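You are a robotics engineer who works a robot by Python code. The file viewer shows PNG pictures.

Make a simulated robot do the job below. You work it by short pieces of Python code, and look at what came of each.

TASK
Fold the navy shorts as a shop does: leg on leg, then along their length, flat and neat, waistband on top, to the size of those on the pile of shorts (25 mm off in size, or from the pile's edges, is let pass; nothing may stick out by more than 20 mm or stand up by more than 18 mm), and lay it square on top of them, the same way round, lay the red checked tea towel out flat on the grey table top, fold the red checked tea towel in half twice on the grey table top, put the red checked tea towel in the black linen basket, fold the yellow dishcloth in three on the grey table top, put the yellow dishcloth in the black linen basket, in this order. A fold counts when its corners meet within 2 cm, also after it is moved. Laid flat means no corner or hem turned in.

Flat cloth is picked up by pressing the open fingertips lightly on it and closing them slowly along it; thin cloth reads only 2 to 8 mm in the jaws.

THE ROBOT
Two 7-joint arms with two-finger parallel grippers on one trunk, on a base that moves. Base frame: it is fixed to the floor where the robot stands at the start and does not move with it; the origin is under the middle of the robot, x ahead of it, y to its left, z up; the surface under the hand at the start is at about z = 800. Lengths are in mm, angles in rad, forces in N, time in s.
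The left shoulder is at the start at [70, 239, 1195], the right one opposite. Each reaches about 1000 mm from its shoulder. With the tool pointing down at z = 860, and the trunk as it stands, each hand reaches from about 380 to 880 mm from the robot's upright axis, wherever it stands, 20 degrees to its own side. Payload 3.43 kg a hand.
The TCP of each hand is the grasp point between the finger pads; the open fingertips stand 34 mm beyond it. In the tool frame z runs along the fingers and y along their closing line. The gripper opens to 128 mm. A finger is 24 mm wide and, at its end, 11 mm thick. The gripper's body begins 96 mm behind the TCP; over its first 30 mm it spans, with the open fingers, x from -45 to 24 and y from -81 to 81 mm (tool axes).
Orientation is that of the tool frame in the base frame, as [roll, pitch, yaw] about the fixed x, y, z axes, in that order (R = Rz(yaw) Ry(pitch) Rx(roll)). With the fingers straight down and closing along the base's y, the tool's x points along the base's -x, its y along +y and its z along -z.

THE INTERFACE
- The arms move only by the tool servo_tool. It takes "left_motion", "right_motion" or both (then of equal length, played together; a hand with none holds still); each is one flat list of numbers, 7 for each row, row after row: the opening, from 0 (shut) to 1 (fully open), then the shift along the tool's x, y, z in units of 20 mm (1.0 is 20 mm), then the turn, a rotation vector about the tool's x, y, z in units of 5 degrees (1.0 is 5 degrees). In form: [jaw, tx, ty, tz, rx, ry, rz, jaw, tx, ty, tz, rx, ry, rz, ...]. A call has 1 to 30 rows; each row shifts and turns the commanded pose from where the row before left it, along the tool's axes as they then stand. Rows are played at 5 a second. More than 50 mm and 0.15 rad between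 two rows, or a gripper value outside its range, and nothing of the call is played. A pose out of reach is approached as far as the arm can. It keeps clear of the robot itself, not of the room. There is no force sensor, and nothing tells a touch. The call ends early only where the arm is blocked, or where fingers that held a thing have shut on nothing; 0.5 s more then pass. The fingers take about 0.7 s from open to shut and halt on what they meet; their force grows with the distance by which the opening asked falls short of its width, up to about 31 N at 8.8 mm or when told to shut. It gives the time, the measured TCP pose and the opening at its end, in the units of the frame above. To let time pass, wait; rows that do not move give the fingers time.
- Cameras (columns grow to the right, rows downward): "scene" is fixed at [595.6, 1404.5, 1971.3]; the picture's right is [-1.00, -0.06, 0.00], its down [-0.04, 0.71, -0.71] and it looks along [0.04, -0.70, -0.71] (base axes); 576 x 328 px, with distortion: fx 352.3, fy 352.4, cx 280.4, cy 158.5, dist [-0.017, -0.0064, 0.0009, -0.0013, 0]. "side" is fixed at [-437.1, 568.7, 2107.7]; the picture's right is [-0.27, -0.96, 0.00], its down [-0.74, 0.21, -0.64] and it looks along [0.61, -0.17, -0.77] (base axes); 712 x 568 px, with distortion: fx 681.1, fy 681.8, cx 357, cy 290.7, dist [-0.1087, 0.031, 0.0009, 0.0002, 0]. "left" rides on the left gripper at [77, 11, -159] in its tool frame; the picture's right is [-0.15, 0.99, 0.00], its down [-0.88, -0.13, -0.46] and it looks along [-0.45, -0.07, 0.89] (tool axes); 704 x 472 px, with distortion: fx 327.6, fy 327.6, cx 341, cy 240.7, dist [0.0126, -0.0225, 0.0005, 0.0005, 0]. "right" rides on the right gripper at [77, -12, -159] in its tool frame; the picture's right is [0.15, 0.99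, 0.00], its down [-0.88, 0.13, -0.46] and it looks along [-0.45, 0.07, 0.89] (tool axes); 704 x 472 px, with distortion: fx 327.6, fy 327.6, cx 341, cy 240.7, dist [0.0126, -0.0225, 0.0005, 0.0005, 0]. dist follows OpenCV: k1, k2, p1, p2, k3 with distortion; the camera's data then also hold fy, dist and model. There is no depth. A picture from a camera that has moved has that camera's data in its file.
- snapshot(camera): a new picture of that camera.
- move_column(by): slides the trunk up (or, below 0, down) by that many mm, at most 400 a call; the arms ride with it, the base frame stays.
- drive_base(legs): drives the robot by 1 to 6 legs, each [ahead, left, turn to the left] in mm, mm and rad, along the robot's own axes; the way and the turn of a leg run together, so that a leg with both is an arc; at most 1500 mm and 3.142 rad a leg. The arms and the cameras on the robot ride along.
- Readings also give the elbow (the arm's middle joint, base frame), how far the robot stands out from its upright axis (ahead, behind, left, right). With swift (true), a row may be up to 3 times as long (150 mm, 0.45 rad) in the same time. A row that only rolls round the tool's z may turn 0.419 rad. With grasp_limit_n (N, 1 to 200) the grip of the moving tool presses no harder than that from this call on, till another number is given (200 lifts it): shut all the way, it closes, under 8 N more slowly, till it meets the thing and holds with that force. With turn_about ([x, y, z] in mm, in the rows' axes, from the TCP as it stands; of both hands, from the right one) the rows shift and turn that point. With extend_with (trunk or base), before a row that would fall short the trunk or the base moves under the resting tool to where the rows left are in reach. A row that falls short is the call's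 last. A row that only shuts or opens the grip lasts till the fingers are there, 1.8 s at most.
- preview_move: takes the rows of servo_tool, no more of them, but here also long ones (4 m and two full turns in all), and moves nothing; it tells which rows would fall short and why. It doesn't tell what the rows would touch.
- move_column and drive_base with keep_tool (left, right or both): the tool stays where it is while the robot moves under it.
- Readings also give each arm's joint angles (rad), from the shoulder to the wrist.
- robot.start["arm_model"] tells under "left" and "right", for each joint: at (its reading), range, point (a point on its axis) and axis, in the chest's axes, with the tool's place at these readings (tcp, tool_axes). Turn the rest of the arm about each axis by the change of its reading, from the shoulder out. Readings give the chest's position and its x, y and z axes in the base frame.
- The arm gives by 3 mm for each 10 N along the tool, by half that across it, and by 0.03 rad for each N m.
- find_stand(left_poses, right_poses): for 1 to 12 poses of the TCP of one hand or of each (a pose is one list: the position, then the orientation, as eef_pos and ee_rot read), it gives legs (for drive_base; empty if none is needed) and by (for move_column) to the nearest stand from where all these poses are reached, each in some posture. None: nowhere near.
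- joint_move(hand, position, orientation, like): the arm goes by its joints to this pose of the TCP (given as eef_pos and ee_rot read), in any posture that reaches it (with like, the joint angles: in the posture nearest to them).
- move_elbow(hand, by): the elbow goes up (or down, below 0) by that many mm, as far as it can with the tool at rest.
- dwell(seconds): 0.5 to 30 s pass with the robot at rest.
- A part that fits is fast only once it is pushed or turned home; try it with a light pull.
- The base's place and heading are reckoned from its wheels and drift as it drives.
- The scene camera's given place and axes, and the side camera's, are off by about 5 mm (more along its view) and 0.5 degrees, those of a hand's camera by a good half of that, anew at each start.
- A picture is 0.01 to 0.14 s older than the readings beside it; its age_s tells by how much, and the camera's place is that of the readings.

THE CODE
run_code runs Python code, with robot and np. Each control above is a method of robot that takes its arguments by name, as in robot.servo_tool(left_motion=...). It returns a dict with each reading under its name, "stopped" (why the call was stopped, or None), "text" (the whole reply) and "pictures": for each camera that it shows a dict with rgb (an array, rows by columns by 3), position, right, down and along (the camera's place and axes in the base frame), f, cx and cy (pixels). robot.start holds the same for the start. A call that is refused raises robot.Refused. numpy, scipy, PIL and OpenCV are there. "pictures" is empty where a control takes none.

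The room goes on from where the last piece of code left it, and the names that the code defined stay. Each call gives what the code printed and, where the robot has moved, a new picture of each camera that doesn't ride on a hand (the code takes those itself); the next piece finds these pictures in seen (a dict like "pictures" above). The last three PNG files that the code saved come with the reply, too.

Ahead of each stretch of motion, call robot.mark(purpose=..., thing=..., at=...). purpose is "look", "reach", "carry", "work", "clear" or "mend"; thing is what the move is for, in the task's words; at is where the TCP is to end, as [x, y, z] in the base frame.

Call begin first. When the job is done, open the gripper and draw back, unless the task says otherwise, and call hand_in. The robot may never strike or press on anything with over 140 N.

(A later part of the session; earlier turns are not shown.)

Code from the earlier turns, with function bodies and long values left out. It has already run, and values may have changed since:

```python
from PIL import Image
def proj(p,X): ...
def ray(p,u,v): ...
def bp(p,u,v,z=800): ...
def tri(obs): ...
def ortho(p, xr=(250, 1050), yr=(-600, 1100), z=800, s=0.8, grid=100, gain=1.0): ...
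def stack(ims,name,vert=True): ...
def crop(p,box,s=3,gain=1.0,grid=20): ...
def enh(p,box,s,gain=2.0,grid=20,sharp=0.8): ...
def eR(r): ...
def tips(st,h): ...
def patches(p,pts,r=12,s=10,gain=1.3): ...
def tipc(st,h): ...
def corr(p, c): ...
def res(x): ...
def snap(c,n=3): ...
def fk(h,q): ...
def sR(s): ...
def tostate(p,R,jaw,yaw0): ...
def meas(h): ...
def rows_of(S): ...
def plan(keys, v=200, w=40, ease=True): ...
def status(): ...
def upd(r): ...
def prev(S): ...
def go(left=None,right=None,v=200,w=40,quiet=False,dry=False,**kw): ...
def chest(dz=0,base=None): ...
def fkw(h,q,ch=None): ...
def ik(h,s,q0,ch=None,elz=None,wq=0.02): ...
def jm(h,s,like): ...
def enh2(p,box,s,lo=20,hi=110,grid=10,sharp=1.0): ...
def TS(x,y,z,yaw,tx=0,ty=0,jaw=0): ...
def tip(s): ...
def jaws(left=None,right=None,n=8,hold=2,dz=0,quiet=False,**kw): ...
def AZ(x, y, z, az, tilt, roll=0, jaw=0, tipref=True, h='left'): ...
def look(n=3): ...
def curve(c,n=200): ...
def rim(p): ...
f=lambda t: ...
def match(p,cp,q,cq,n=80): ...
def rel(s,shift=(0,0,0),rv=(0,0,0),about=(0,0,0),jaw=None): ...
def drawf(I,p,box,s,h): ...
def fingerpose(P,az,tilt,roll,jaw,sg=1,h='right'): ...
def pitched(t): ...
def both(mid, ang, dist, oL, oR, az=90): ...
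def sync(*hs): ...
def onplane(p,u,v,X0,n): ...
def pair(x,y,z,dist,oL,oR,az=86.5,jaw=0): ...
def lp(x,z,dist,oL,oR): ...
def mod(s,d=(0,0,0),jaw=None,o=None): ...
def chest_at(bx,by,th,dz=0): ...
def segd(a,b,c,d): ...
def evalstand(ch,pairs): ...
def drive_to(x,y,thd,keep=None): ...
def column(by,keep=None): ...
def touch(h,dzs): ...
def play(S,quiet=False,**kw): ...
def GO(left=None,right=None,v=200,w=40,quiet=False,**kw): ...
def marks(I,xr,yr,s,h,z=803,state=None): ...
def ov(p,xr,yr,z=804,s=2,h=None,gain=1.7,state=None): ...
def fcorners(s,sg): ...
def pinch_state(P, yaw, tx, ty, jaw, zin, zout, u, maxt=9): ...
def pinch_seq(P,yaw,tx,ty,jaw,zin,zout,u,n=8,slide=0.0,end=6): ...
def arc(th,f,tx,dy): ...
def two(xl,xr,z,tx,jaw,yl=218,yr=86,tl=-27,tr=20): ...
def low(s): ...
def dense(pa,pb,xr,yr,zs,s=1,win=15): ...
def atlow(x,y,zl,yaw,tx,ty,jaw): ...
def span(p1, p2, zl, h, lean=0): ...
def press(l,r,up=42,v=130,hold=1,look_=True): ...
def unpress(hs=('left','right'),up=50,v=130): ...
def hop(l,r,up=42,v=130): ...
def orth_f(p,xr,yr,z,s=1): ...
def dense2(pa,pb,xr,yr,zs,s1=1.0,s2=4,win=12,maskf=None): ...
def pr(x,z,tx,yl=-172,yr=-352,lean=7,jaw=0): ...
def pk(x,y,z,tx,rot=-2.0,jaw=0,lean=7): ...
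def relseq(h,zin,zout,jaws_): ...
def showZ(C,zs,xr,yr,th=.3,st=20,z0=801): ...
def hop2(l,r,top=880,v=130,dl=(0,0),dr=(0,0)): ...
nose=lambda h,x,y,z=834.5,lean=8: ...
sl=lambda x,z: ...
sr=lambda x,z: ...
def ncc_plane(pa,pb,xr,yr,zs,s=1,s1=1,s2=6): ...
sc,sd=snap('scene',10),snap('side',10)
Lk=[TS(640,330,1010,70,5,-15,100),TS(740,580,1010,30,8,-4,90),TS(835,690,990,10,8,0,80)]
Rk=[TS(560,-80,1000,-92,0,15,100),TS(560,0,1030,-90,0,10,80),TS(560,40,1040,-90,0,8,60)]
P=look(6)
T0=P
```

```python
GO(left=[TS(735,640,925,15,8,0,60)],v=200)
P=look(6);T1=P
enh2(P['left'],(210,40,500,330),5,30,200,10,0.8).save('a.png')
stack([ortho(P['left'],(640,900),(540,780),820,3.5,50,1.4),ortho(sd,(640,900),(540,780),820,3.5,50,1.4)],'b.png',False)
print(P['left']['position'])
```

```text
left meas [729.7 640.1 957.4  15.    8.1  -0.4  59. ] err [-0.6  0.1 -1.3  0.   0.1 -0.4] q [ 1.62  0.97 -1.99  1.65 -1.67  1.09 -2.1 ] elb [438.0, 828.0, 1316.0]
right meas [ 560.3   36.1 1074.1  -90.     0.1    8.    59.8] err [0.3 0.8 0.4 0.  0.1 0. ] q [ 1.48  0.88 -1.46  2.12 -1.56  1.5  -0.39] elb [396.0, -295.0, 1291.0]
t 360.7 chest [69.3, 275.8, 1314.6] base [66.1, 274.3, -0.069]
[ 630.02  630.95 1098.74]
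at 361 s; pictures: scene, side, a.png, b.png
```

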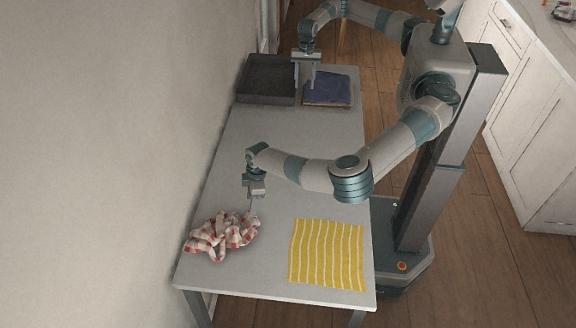

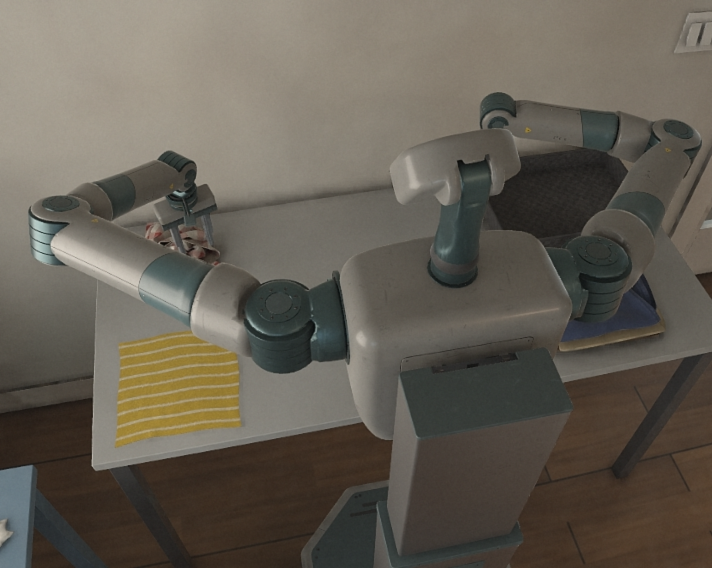

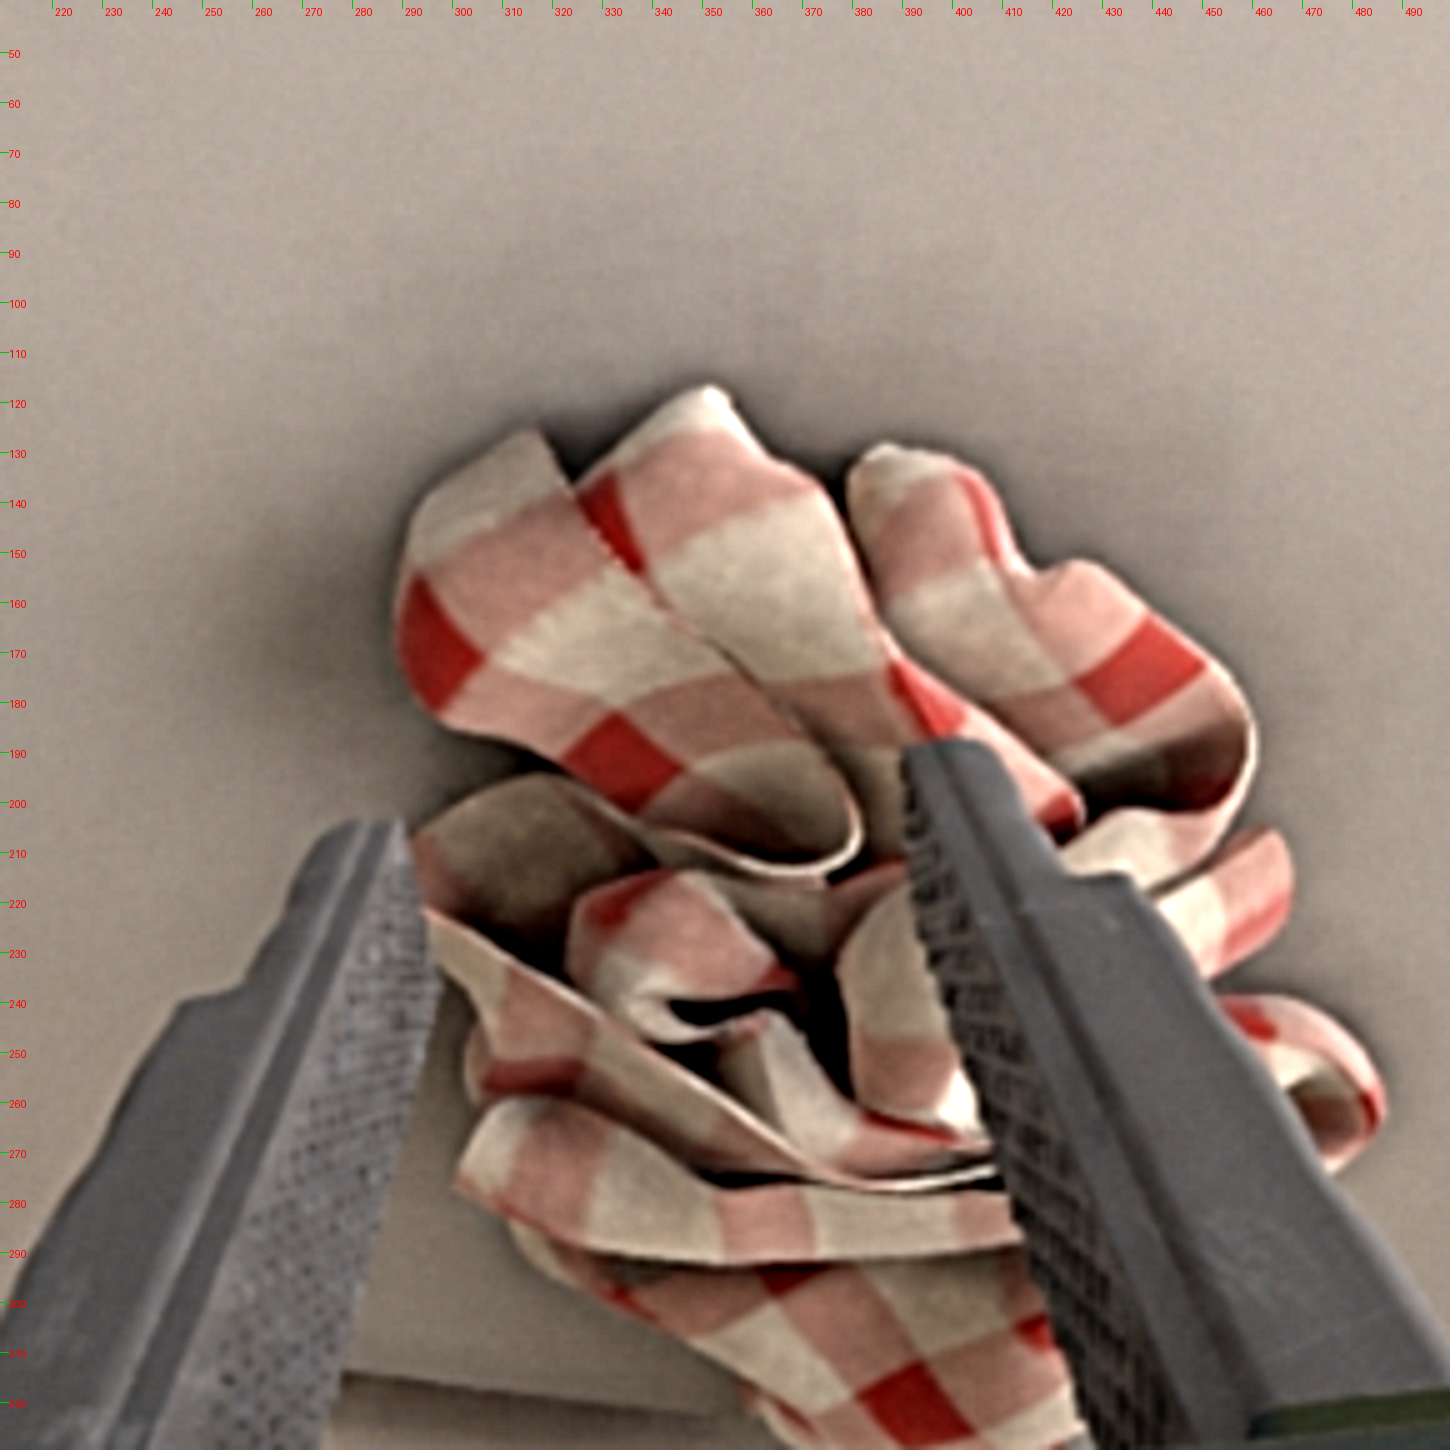

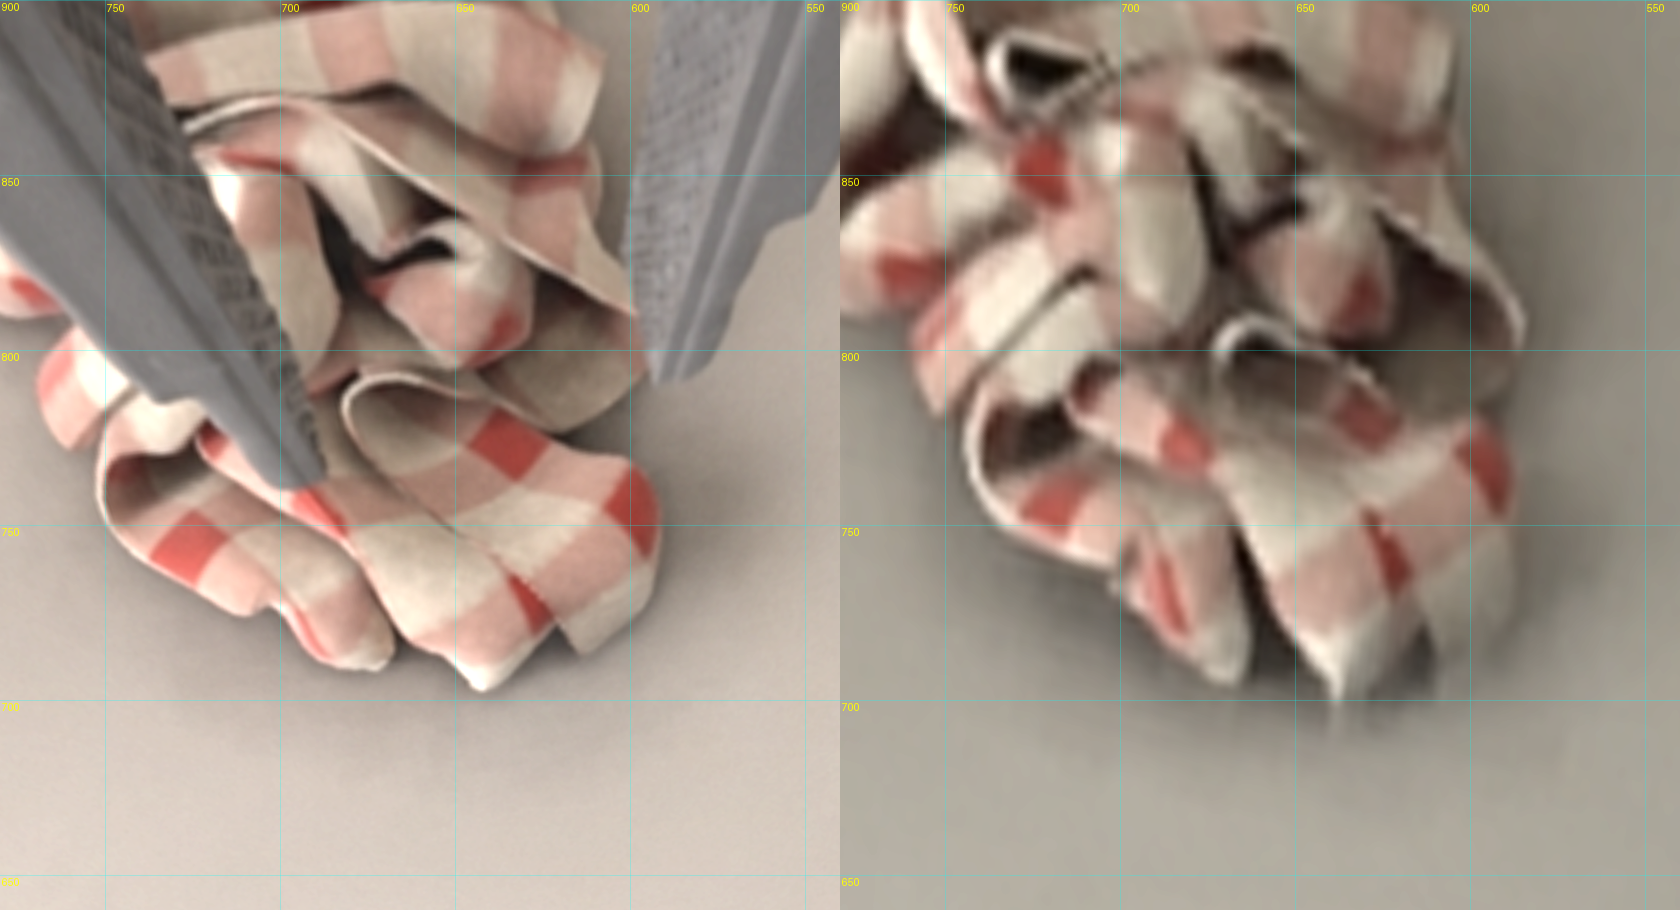

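```python
a,b=T0['left'],T1['left']
print('red sq near',tri([(a,283,60),(b,333,192)]), tri([(a,240,29),(b,297,168)]))
print('red top',tri([(a,362,205),(b,392,321)]))
print('D tip',tri([(a,264,166),(b,301,277)]),'D hem end',tri([(a,268,145),(b,315,259)]))
print('strip pink1 hem',tri([(a,290,145),(b,329,263)]),'pink2',tri([(a,312,150),(b,353,277)]),tri([(a,330,148),(b,370,277)]))
print('strip far',tri([(a,290,174),(b,327,289)]),tri([(a,318,174),(b,357,292)]),tri([(a,336,172),(b,373,292)]))
print('loop',tri([(a,330,66),(b,381,207)]))
print('A via side',tri([(b,316,125),(sd,213.5,284.5)]), bp(b,316,125,801),bp(b,316,125,815))
print('lobe red',tri([(a,273,0),(b,338,153)]))
```

```text
red sq near (array([770.97, 634.04, 823.47]), [array([-0.2,  0.1]), array([ 0.2, -0.1])]) (array([747.39, 600.61, 832.4 ]), [array([-0.1,  0. ]), array([ 0.1, -0. ])])
red top (array([900.9 , 713.12, 857.42]), [array([-0.4,  0.2]), array([ 0.4, -0.1])])
D tip (array([867.94, 609.57, 838.  ]), [array([ 0.2, -0.1]), array([-0.2,  0.1])]) D hem end (array([843.57, 619.52, 838.28]), [array([ 3.4, -1.7]), array([-3.5,  1.5])])
strip pink1 hem (array([845.03, 637.78, 837.62]), [array([-0.2,  0.1]), array([ 0.2, -0.1])]) pink2 (array([841.58, 661.87, 859.5 ]), [array([-0.1,  0. ]), array([ 0.1, -0. ])]) (array([839.38, 678.61, 859.31]), [array([-0.5,  0.2]), array([ 0.5, -0.1])])
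strip far (array([871.14, 638.15, 849.08]), [array([ 0.3, -0.1]), array([-0.3,  0.1])]) (array([867.87, 668.24, 853.31]), [array([ 1.3, -0.6]), array([-1.3,  0.5])]) (array([866.03, 685.6 , 852.34]), [array([ 0.4, -0.2]), array([-0.4,  0.2])])
loop (array([772.42, 677.97, 839.85]), [array([ 0.2, -0.1]), array([-0.2,  0.1])])
A via side (array([717.03, 613.77, 804.87]), [array([ 1.2, -0.1]), array([ 0.4, -0.2])]) [718.39 612.45 801.  ] [714.24 613.32 815.  ]
lobe red (array([726.22, 633.32, 843.37]), [array([ 1.1, -0.6]), array([-1.1,  0.4])])
at 361 s; pictures: none, as the robot has not moved
```

```python
print(evalstand(chest_at(75,510,-4,120),[(TS(862,625,835,90,8,-12,40),TS(720,608,803,-90,8,10,40))])[:2])
drive_to(75,510,-4,'left')
Lk=[TS(800,640,945,55,8,-6,60),TS(865,600,915,90,6,0,60)]
Rk=[TS(620,420,1010,-90,6,10,60),TS(660,560,930,-90,12,22,60)]
GO(left=Lk,right=Rk,v=250,w=70)
P=look(6);T2=P
stack([Image.fromarray(P['left']['rgb']),Image.fromarray(P['right']['rgb'])],'b.png')
enh2(P['left'],(230,130,470,330),6,30,200,10,0.8).save('a.png')
```

```text
(np.float64(0.0009591390080832151), np.float64(148.56773305408078))
left meas [727.7 640.6 957.9  15.5   8.   -0.2  59. ] err [0. 0. 0. 0. 0. 0.] q [ 1.59  0.56 -1.94  1.7  -1.75  1.16 -1.62] elb [544.0, 923.0, 1313.0]
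right meas [ 568.   270.  1074.2  -89.6    0.     8.    59.8] err [0. 0. 0. 0. 0. 0.] q [ 1.48  0.88 -1.47  2.13 -1.56  1.5  -0.39] elb [406.0, -62.0, 1292.0]
t 366.0 chest [75.9, 506.3, 1317.0] base [71.8, 505.0, -0.058]
left meas [861.7 600.5 948.9  90.    6.1  -0.2  59. ] err [ 0.3  0.5  0.1 -0.   0.1 -0.2] q [ 1.49  0.28 -1.82  1.01 -1.57  1.22 -0.77] elb [577.0, 807.0, 1275.0]
right meas [653.3 548.3 960.3 -90.1  12.1  21.9  59.8] err [ 0.2  0.9 -0.5 -0.1  0.1 -0.1] q [ 1.24  0.33 -1.52  1.8  -2.05  1.17 -0.13] elb [514.0, 134.0, 1184.0]
t 368.9 chest [77.3, 506.9, 1317.1] base [71.8, 504.9, -0.058]
at 369 s; pictures: scene, side, b.png, a.png
```

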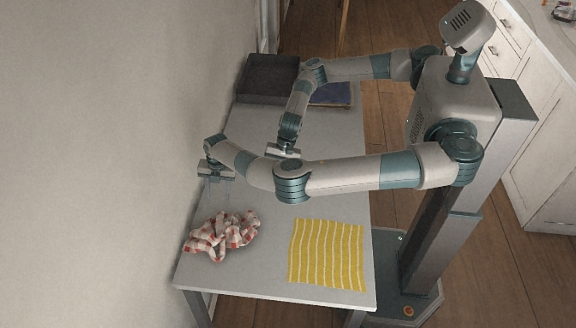

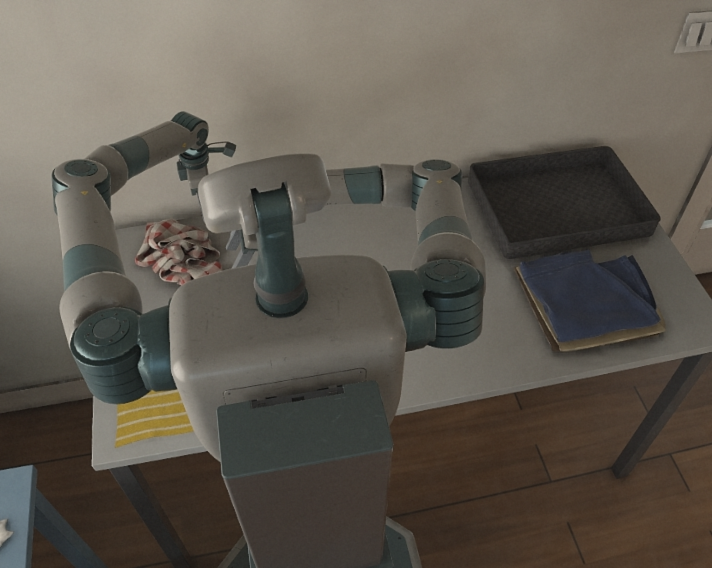

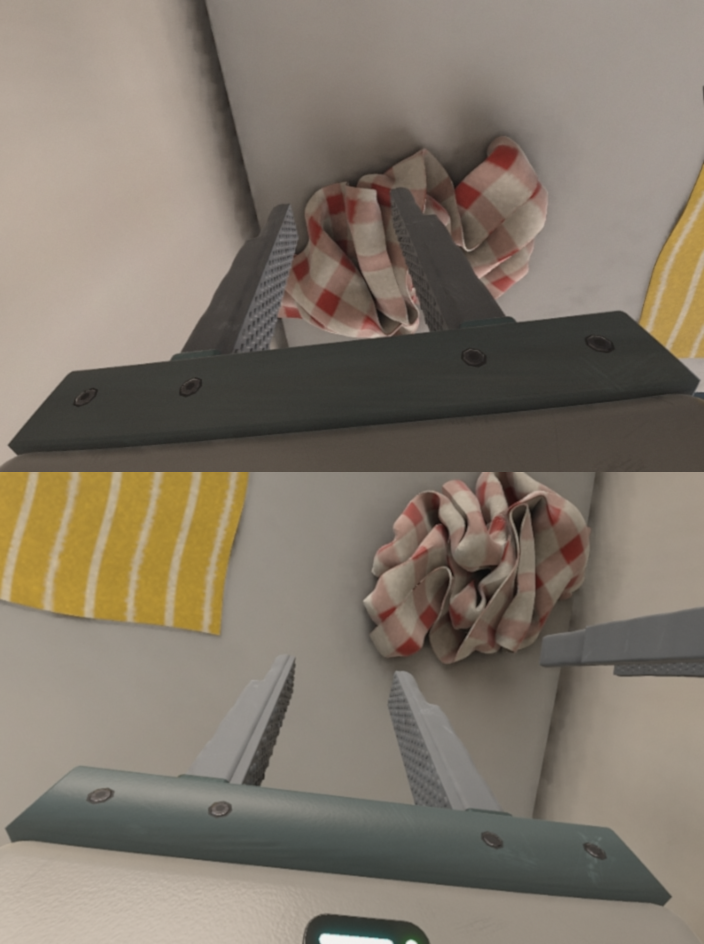

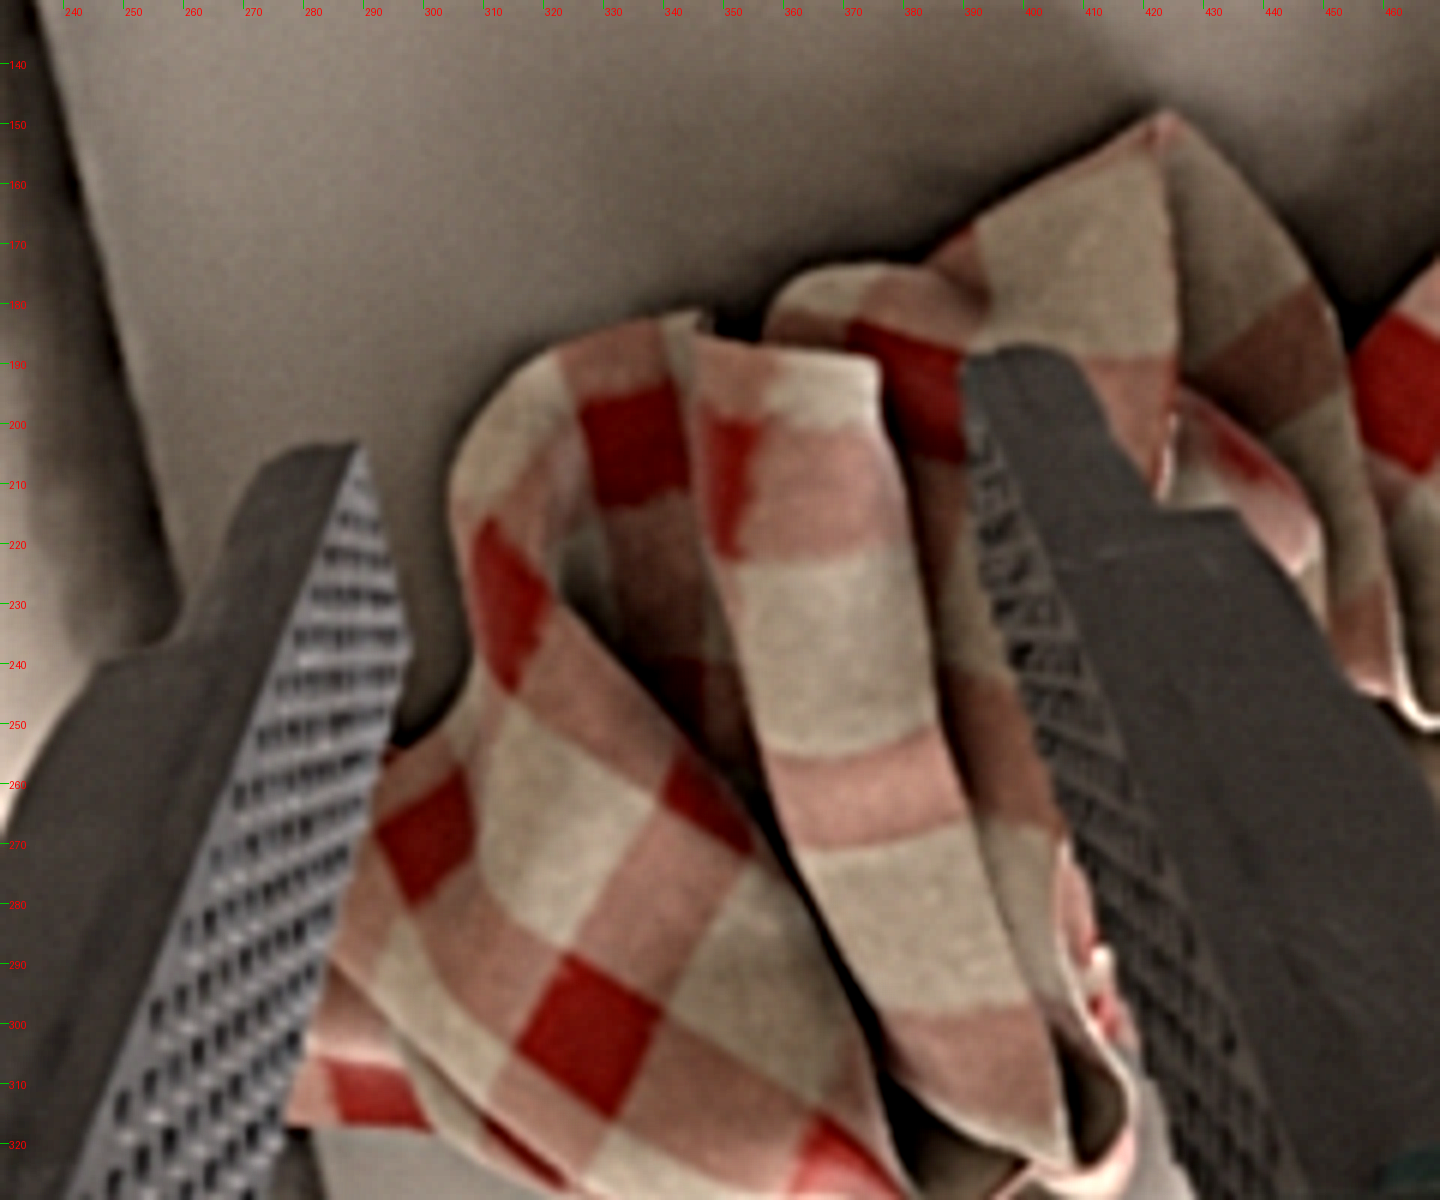

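```python
enh2(P['right'],(350,40,600,210),6,30,200,10,0.8).save('a.png')
enh2(P['left'],(410,120,570,310),6,30,200,10,0.8).save('b.png')
```

```text
at 369 s; pictures: a.png, b.png
```

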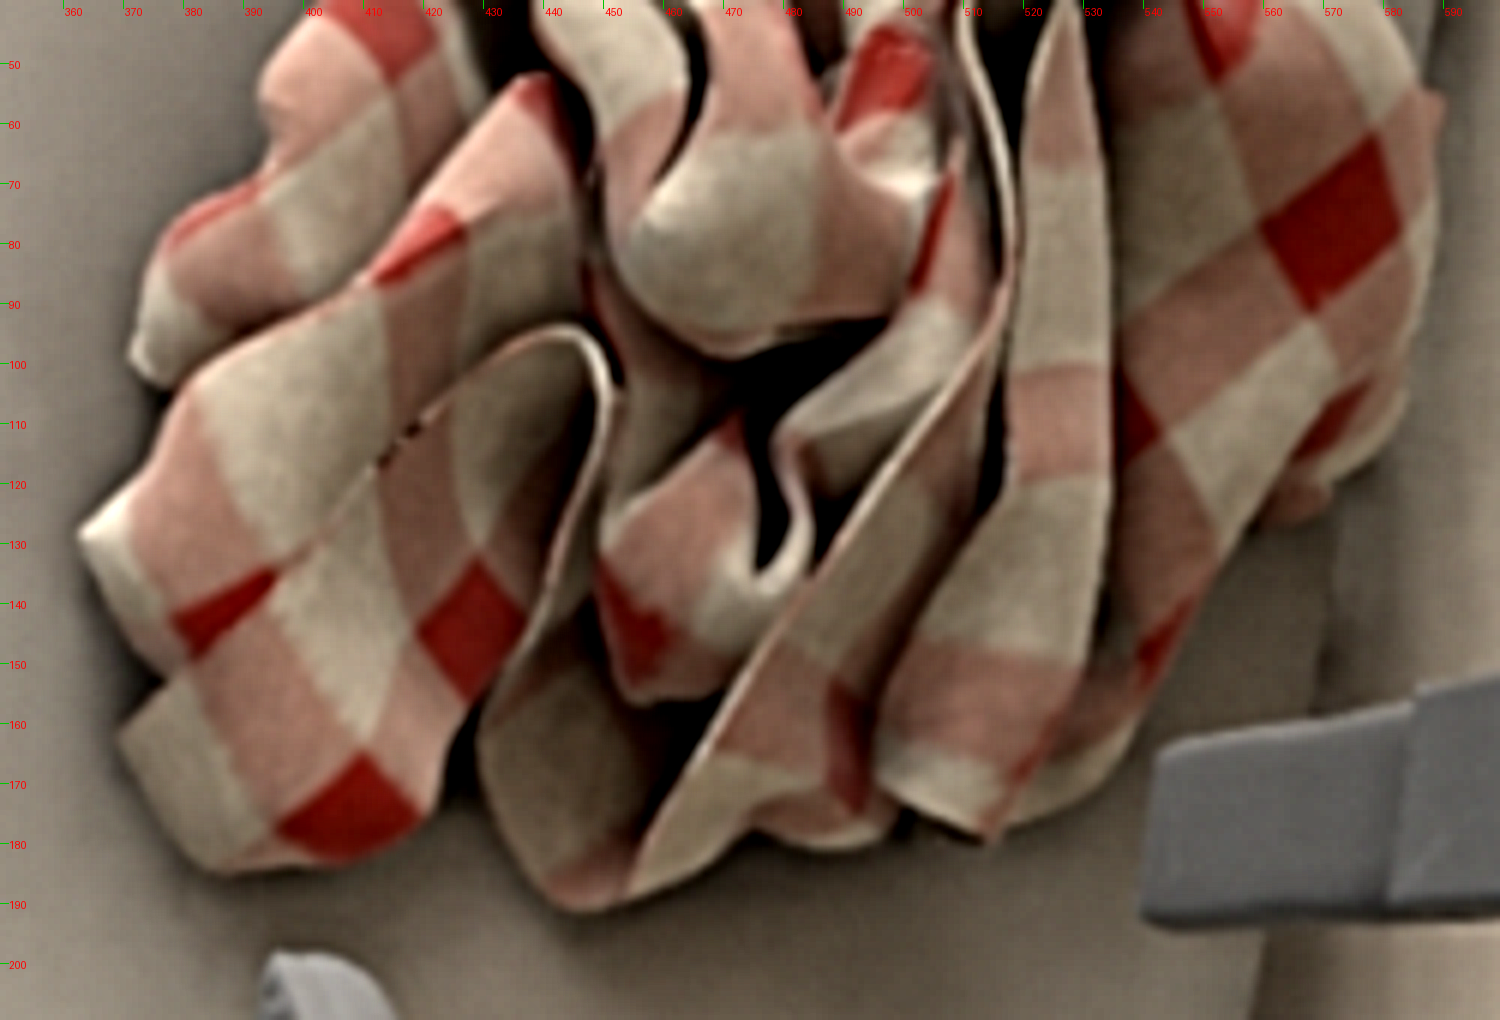

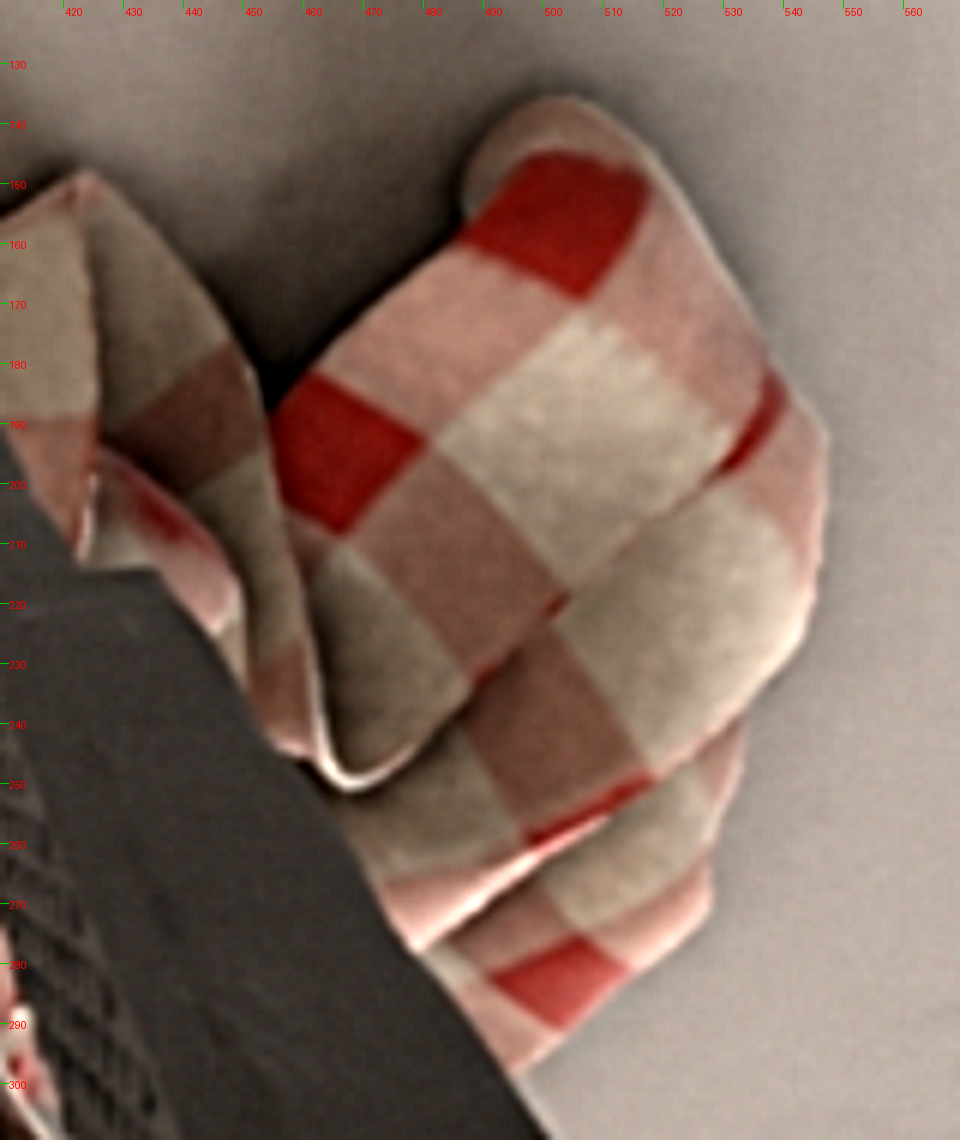

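```python
status()
import inspect
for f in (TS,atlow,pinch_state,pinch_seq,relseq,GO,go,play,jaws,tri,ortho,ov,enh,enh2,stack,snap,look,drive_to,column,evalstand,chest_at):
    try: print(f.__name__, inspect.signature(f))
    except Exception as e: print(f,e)
print(type(T2), T2.keys() if hasattr(T2,'keys') else None)
L=T2['left'];R=T2['right']
for n,a,b in [('D',(375,190),(496,171)),('fold tip',(345,185),(515,179)),('pink1',(386,250),(518,120)),('pink2',(391,266),(517,102)),('red1',(503,157),(407,175)),('red2',(467,195),(428,145))]:
    print(n,tri([(L,*a),(R,*b)]))
```

```text
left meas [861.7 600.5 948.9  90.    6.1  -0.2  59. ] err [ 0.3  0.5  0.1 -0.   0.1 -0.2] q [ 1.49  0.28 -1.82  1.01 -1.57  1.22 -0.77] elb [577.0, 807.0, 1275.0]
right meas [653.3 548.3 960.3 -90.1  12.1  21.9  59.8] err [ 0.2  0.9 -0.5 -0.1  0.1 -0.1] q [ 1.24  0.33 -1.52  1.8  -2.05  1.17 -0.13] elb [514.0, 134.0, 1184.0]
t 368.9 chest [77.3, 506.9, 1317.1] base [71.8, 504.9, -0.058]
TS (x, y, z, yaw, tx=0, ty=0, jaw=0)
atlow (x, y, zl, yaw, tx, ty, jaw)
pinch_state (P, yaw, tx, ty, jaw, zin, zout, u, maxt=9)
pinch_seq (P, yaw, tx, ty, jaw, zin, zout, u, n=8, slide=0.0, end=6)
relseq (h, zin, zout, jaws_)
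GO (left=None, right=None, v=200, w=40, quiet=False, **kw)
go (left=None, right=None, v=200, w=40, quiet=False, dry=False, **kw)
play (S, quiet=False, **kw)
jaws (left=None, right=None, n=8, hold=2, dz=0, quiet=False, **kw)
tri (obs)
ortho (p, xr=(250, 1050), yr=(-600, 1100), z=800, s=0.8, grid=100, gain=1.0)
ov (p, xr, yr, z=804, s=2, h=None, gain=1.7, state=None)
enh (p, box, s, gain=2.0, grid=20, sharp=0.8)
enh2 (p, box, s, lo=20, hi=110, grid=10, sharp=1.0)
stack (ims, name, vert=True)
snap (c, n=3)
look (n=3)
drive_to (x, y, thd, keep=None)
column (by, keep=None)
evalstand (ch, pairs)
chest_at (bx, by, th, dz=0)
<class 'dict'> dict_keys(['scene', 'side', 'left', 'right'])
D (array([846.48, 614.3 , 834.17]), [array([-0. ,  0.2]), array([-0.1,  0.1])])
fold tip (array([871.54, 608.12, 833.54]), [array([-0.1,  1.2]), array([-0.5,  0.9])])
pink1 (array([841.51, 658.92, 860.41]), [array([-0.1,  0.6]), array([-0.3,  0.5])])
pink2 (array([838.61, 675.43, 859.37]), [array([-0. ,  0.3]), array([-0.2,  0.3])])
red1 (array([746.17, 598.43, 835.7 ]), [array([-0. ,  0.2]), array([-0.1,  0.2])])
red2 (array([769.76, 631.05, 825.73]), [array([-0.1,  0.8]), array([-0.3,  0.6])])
at 369 s; pictures: none, as the robot has not moved
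```

```python
from PIL import Image
P=look(3)
Image.fromarray(np.clip(P['left']['rgb'],0,255).astype('uint8')).resize((1408,944),Image.LANCZOS).save('/tmp/l.png')
Image.fromarray(np.clip(P['right']['rgb'],0,255).astype('uint8')).resize((1408,944),Image.LANCZOS).save('/tmp/r.png')
Image.fromarray(np.clip(P['side']['rgb'],0,255).astype('uint8')).resize((1424,1136),Image.LANCZOS).save('/tmp/s.png')
```

```text
at 369 s; pictures: l.png, r.png, s.png
```

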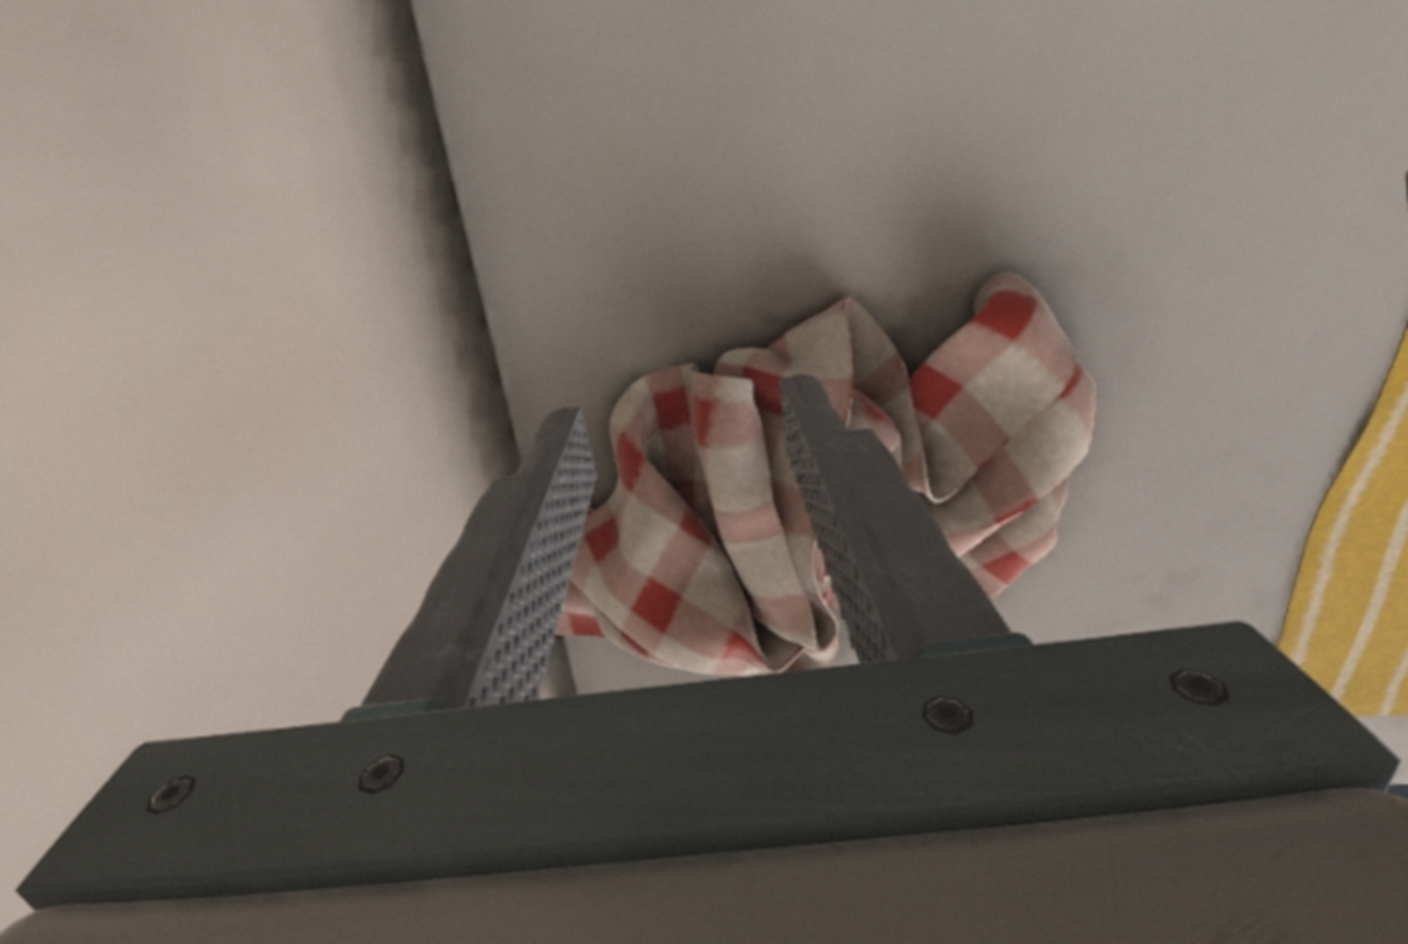

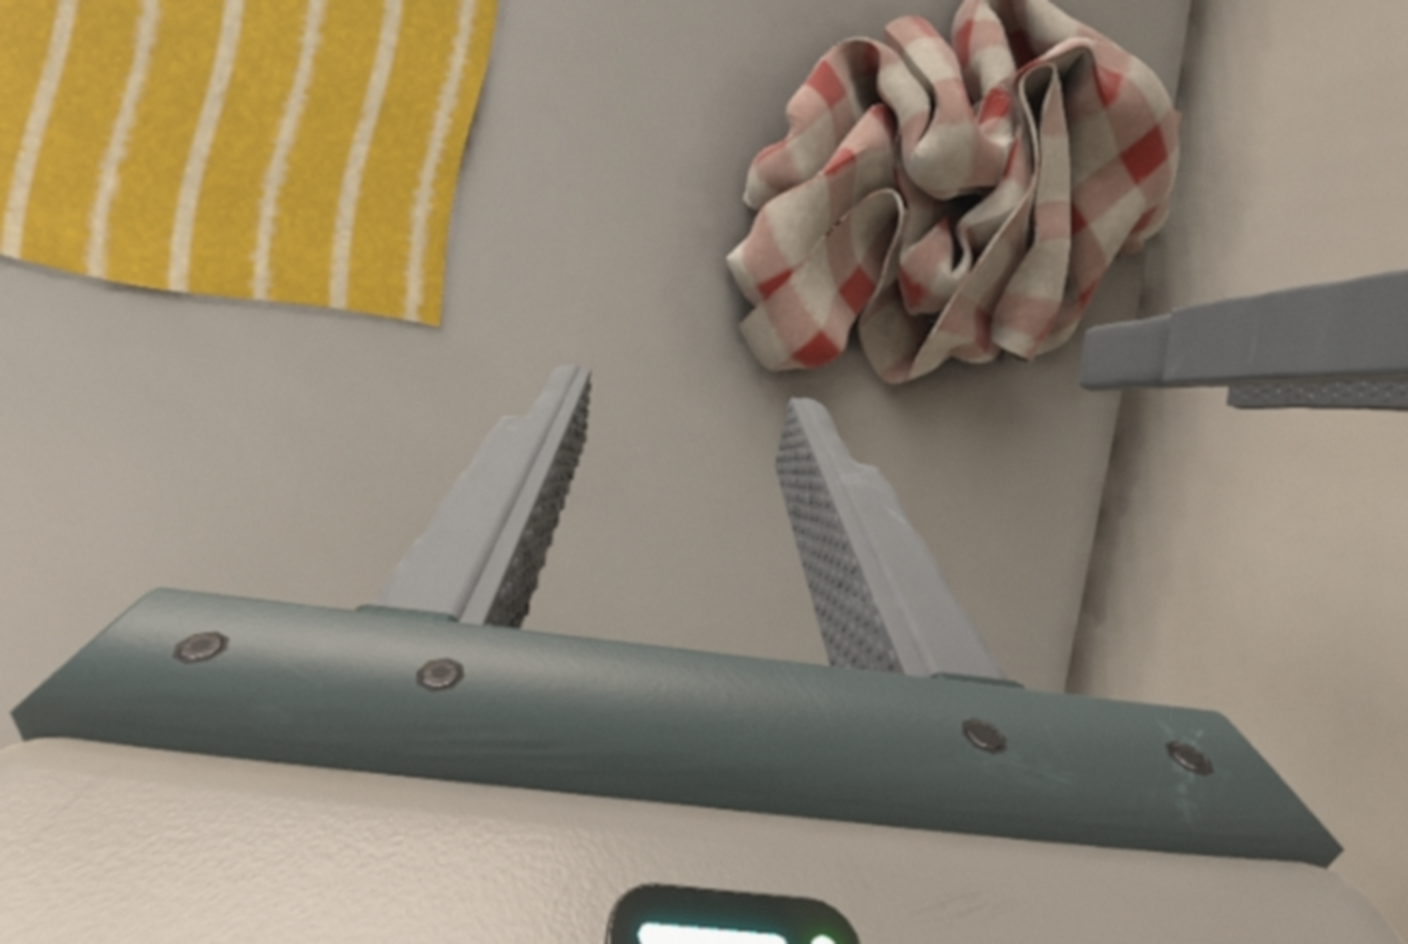

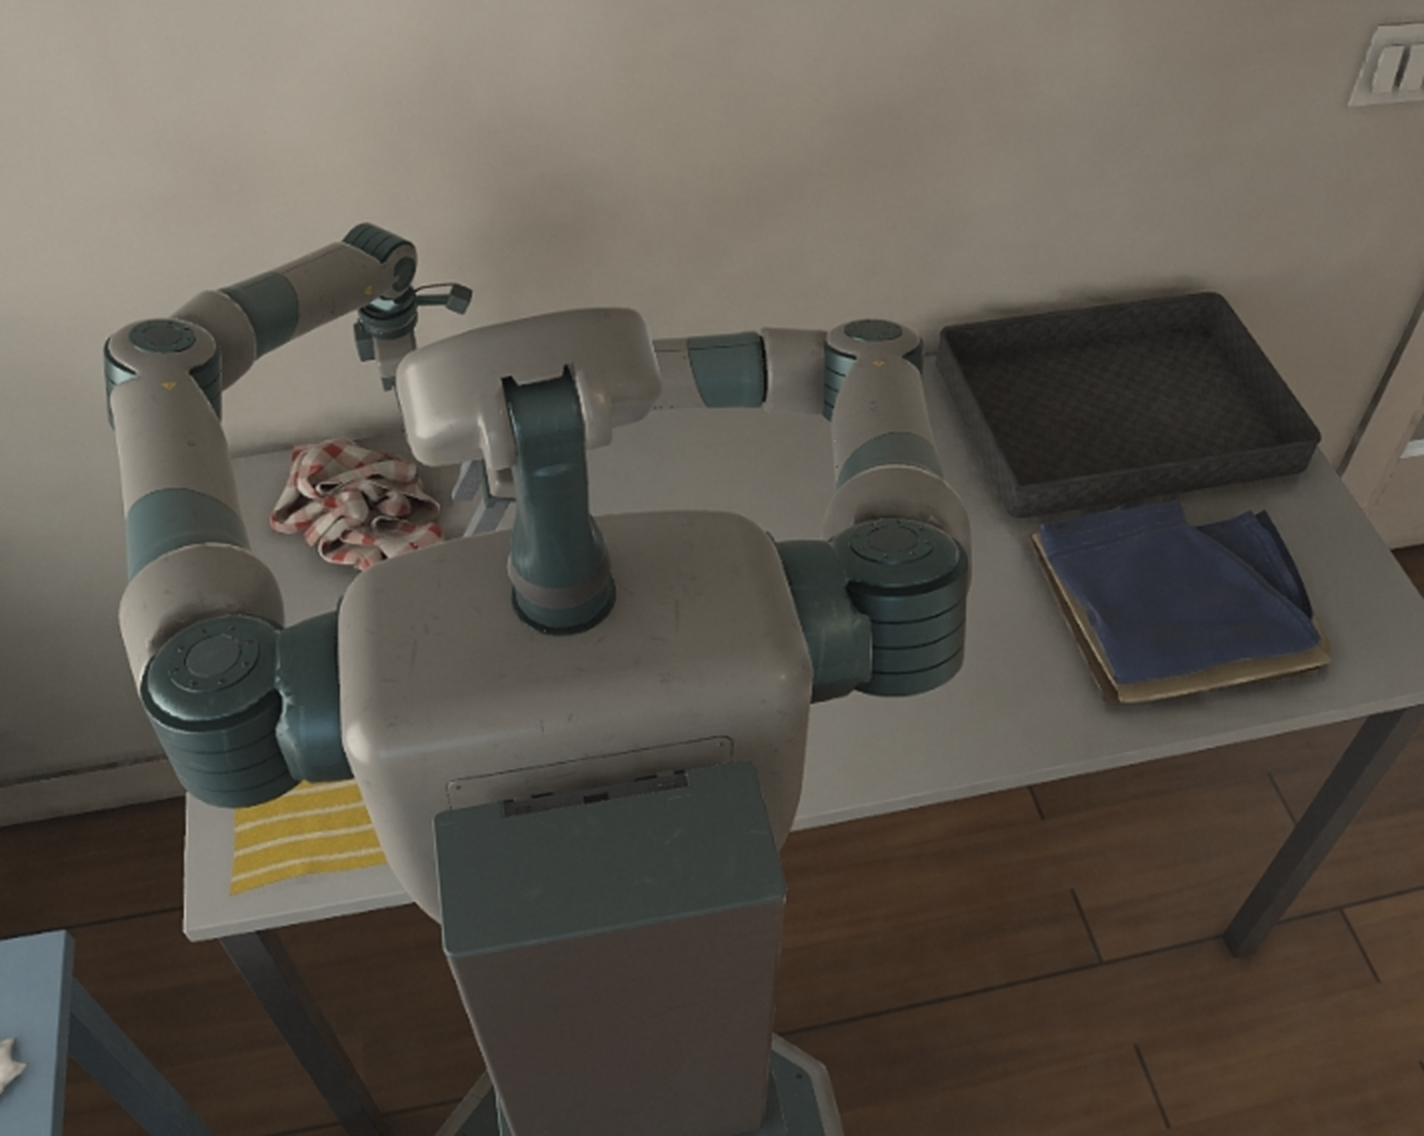

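```python
a=enh(P['right'],(350,0,610,210),5,gain=1.5,grid=20)
b=enh(P['left'],(280,120,560,345),5,gain=1.5,grid=20)
print(type(a))
a.save('/tmp/a.png'); b.save('/tmp/b.png')
for nm,pt in [('A guess',(717,613,805))]:
    print(nm,proj(P['right'],np.array(pt)),proj(P['left'],np.array(pt)))
for z in (803,808,815): print(z,bp(P['right'],369.5,163,z))
```

```text
<class 'PIL.Image.Image'>
A guess [369.15 159.63] [525.97 161.18]
803 [718.43 610.   803.  ]
808 [716.71 609.25 808.  ]
815 [714.31 608.2  815.  ]
at 369 s; pictures: a.png, b.png
```

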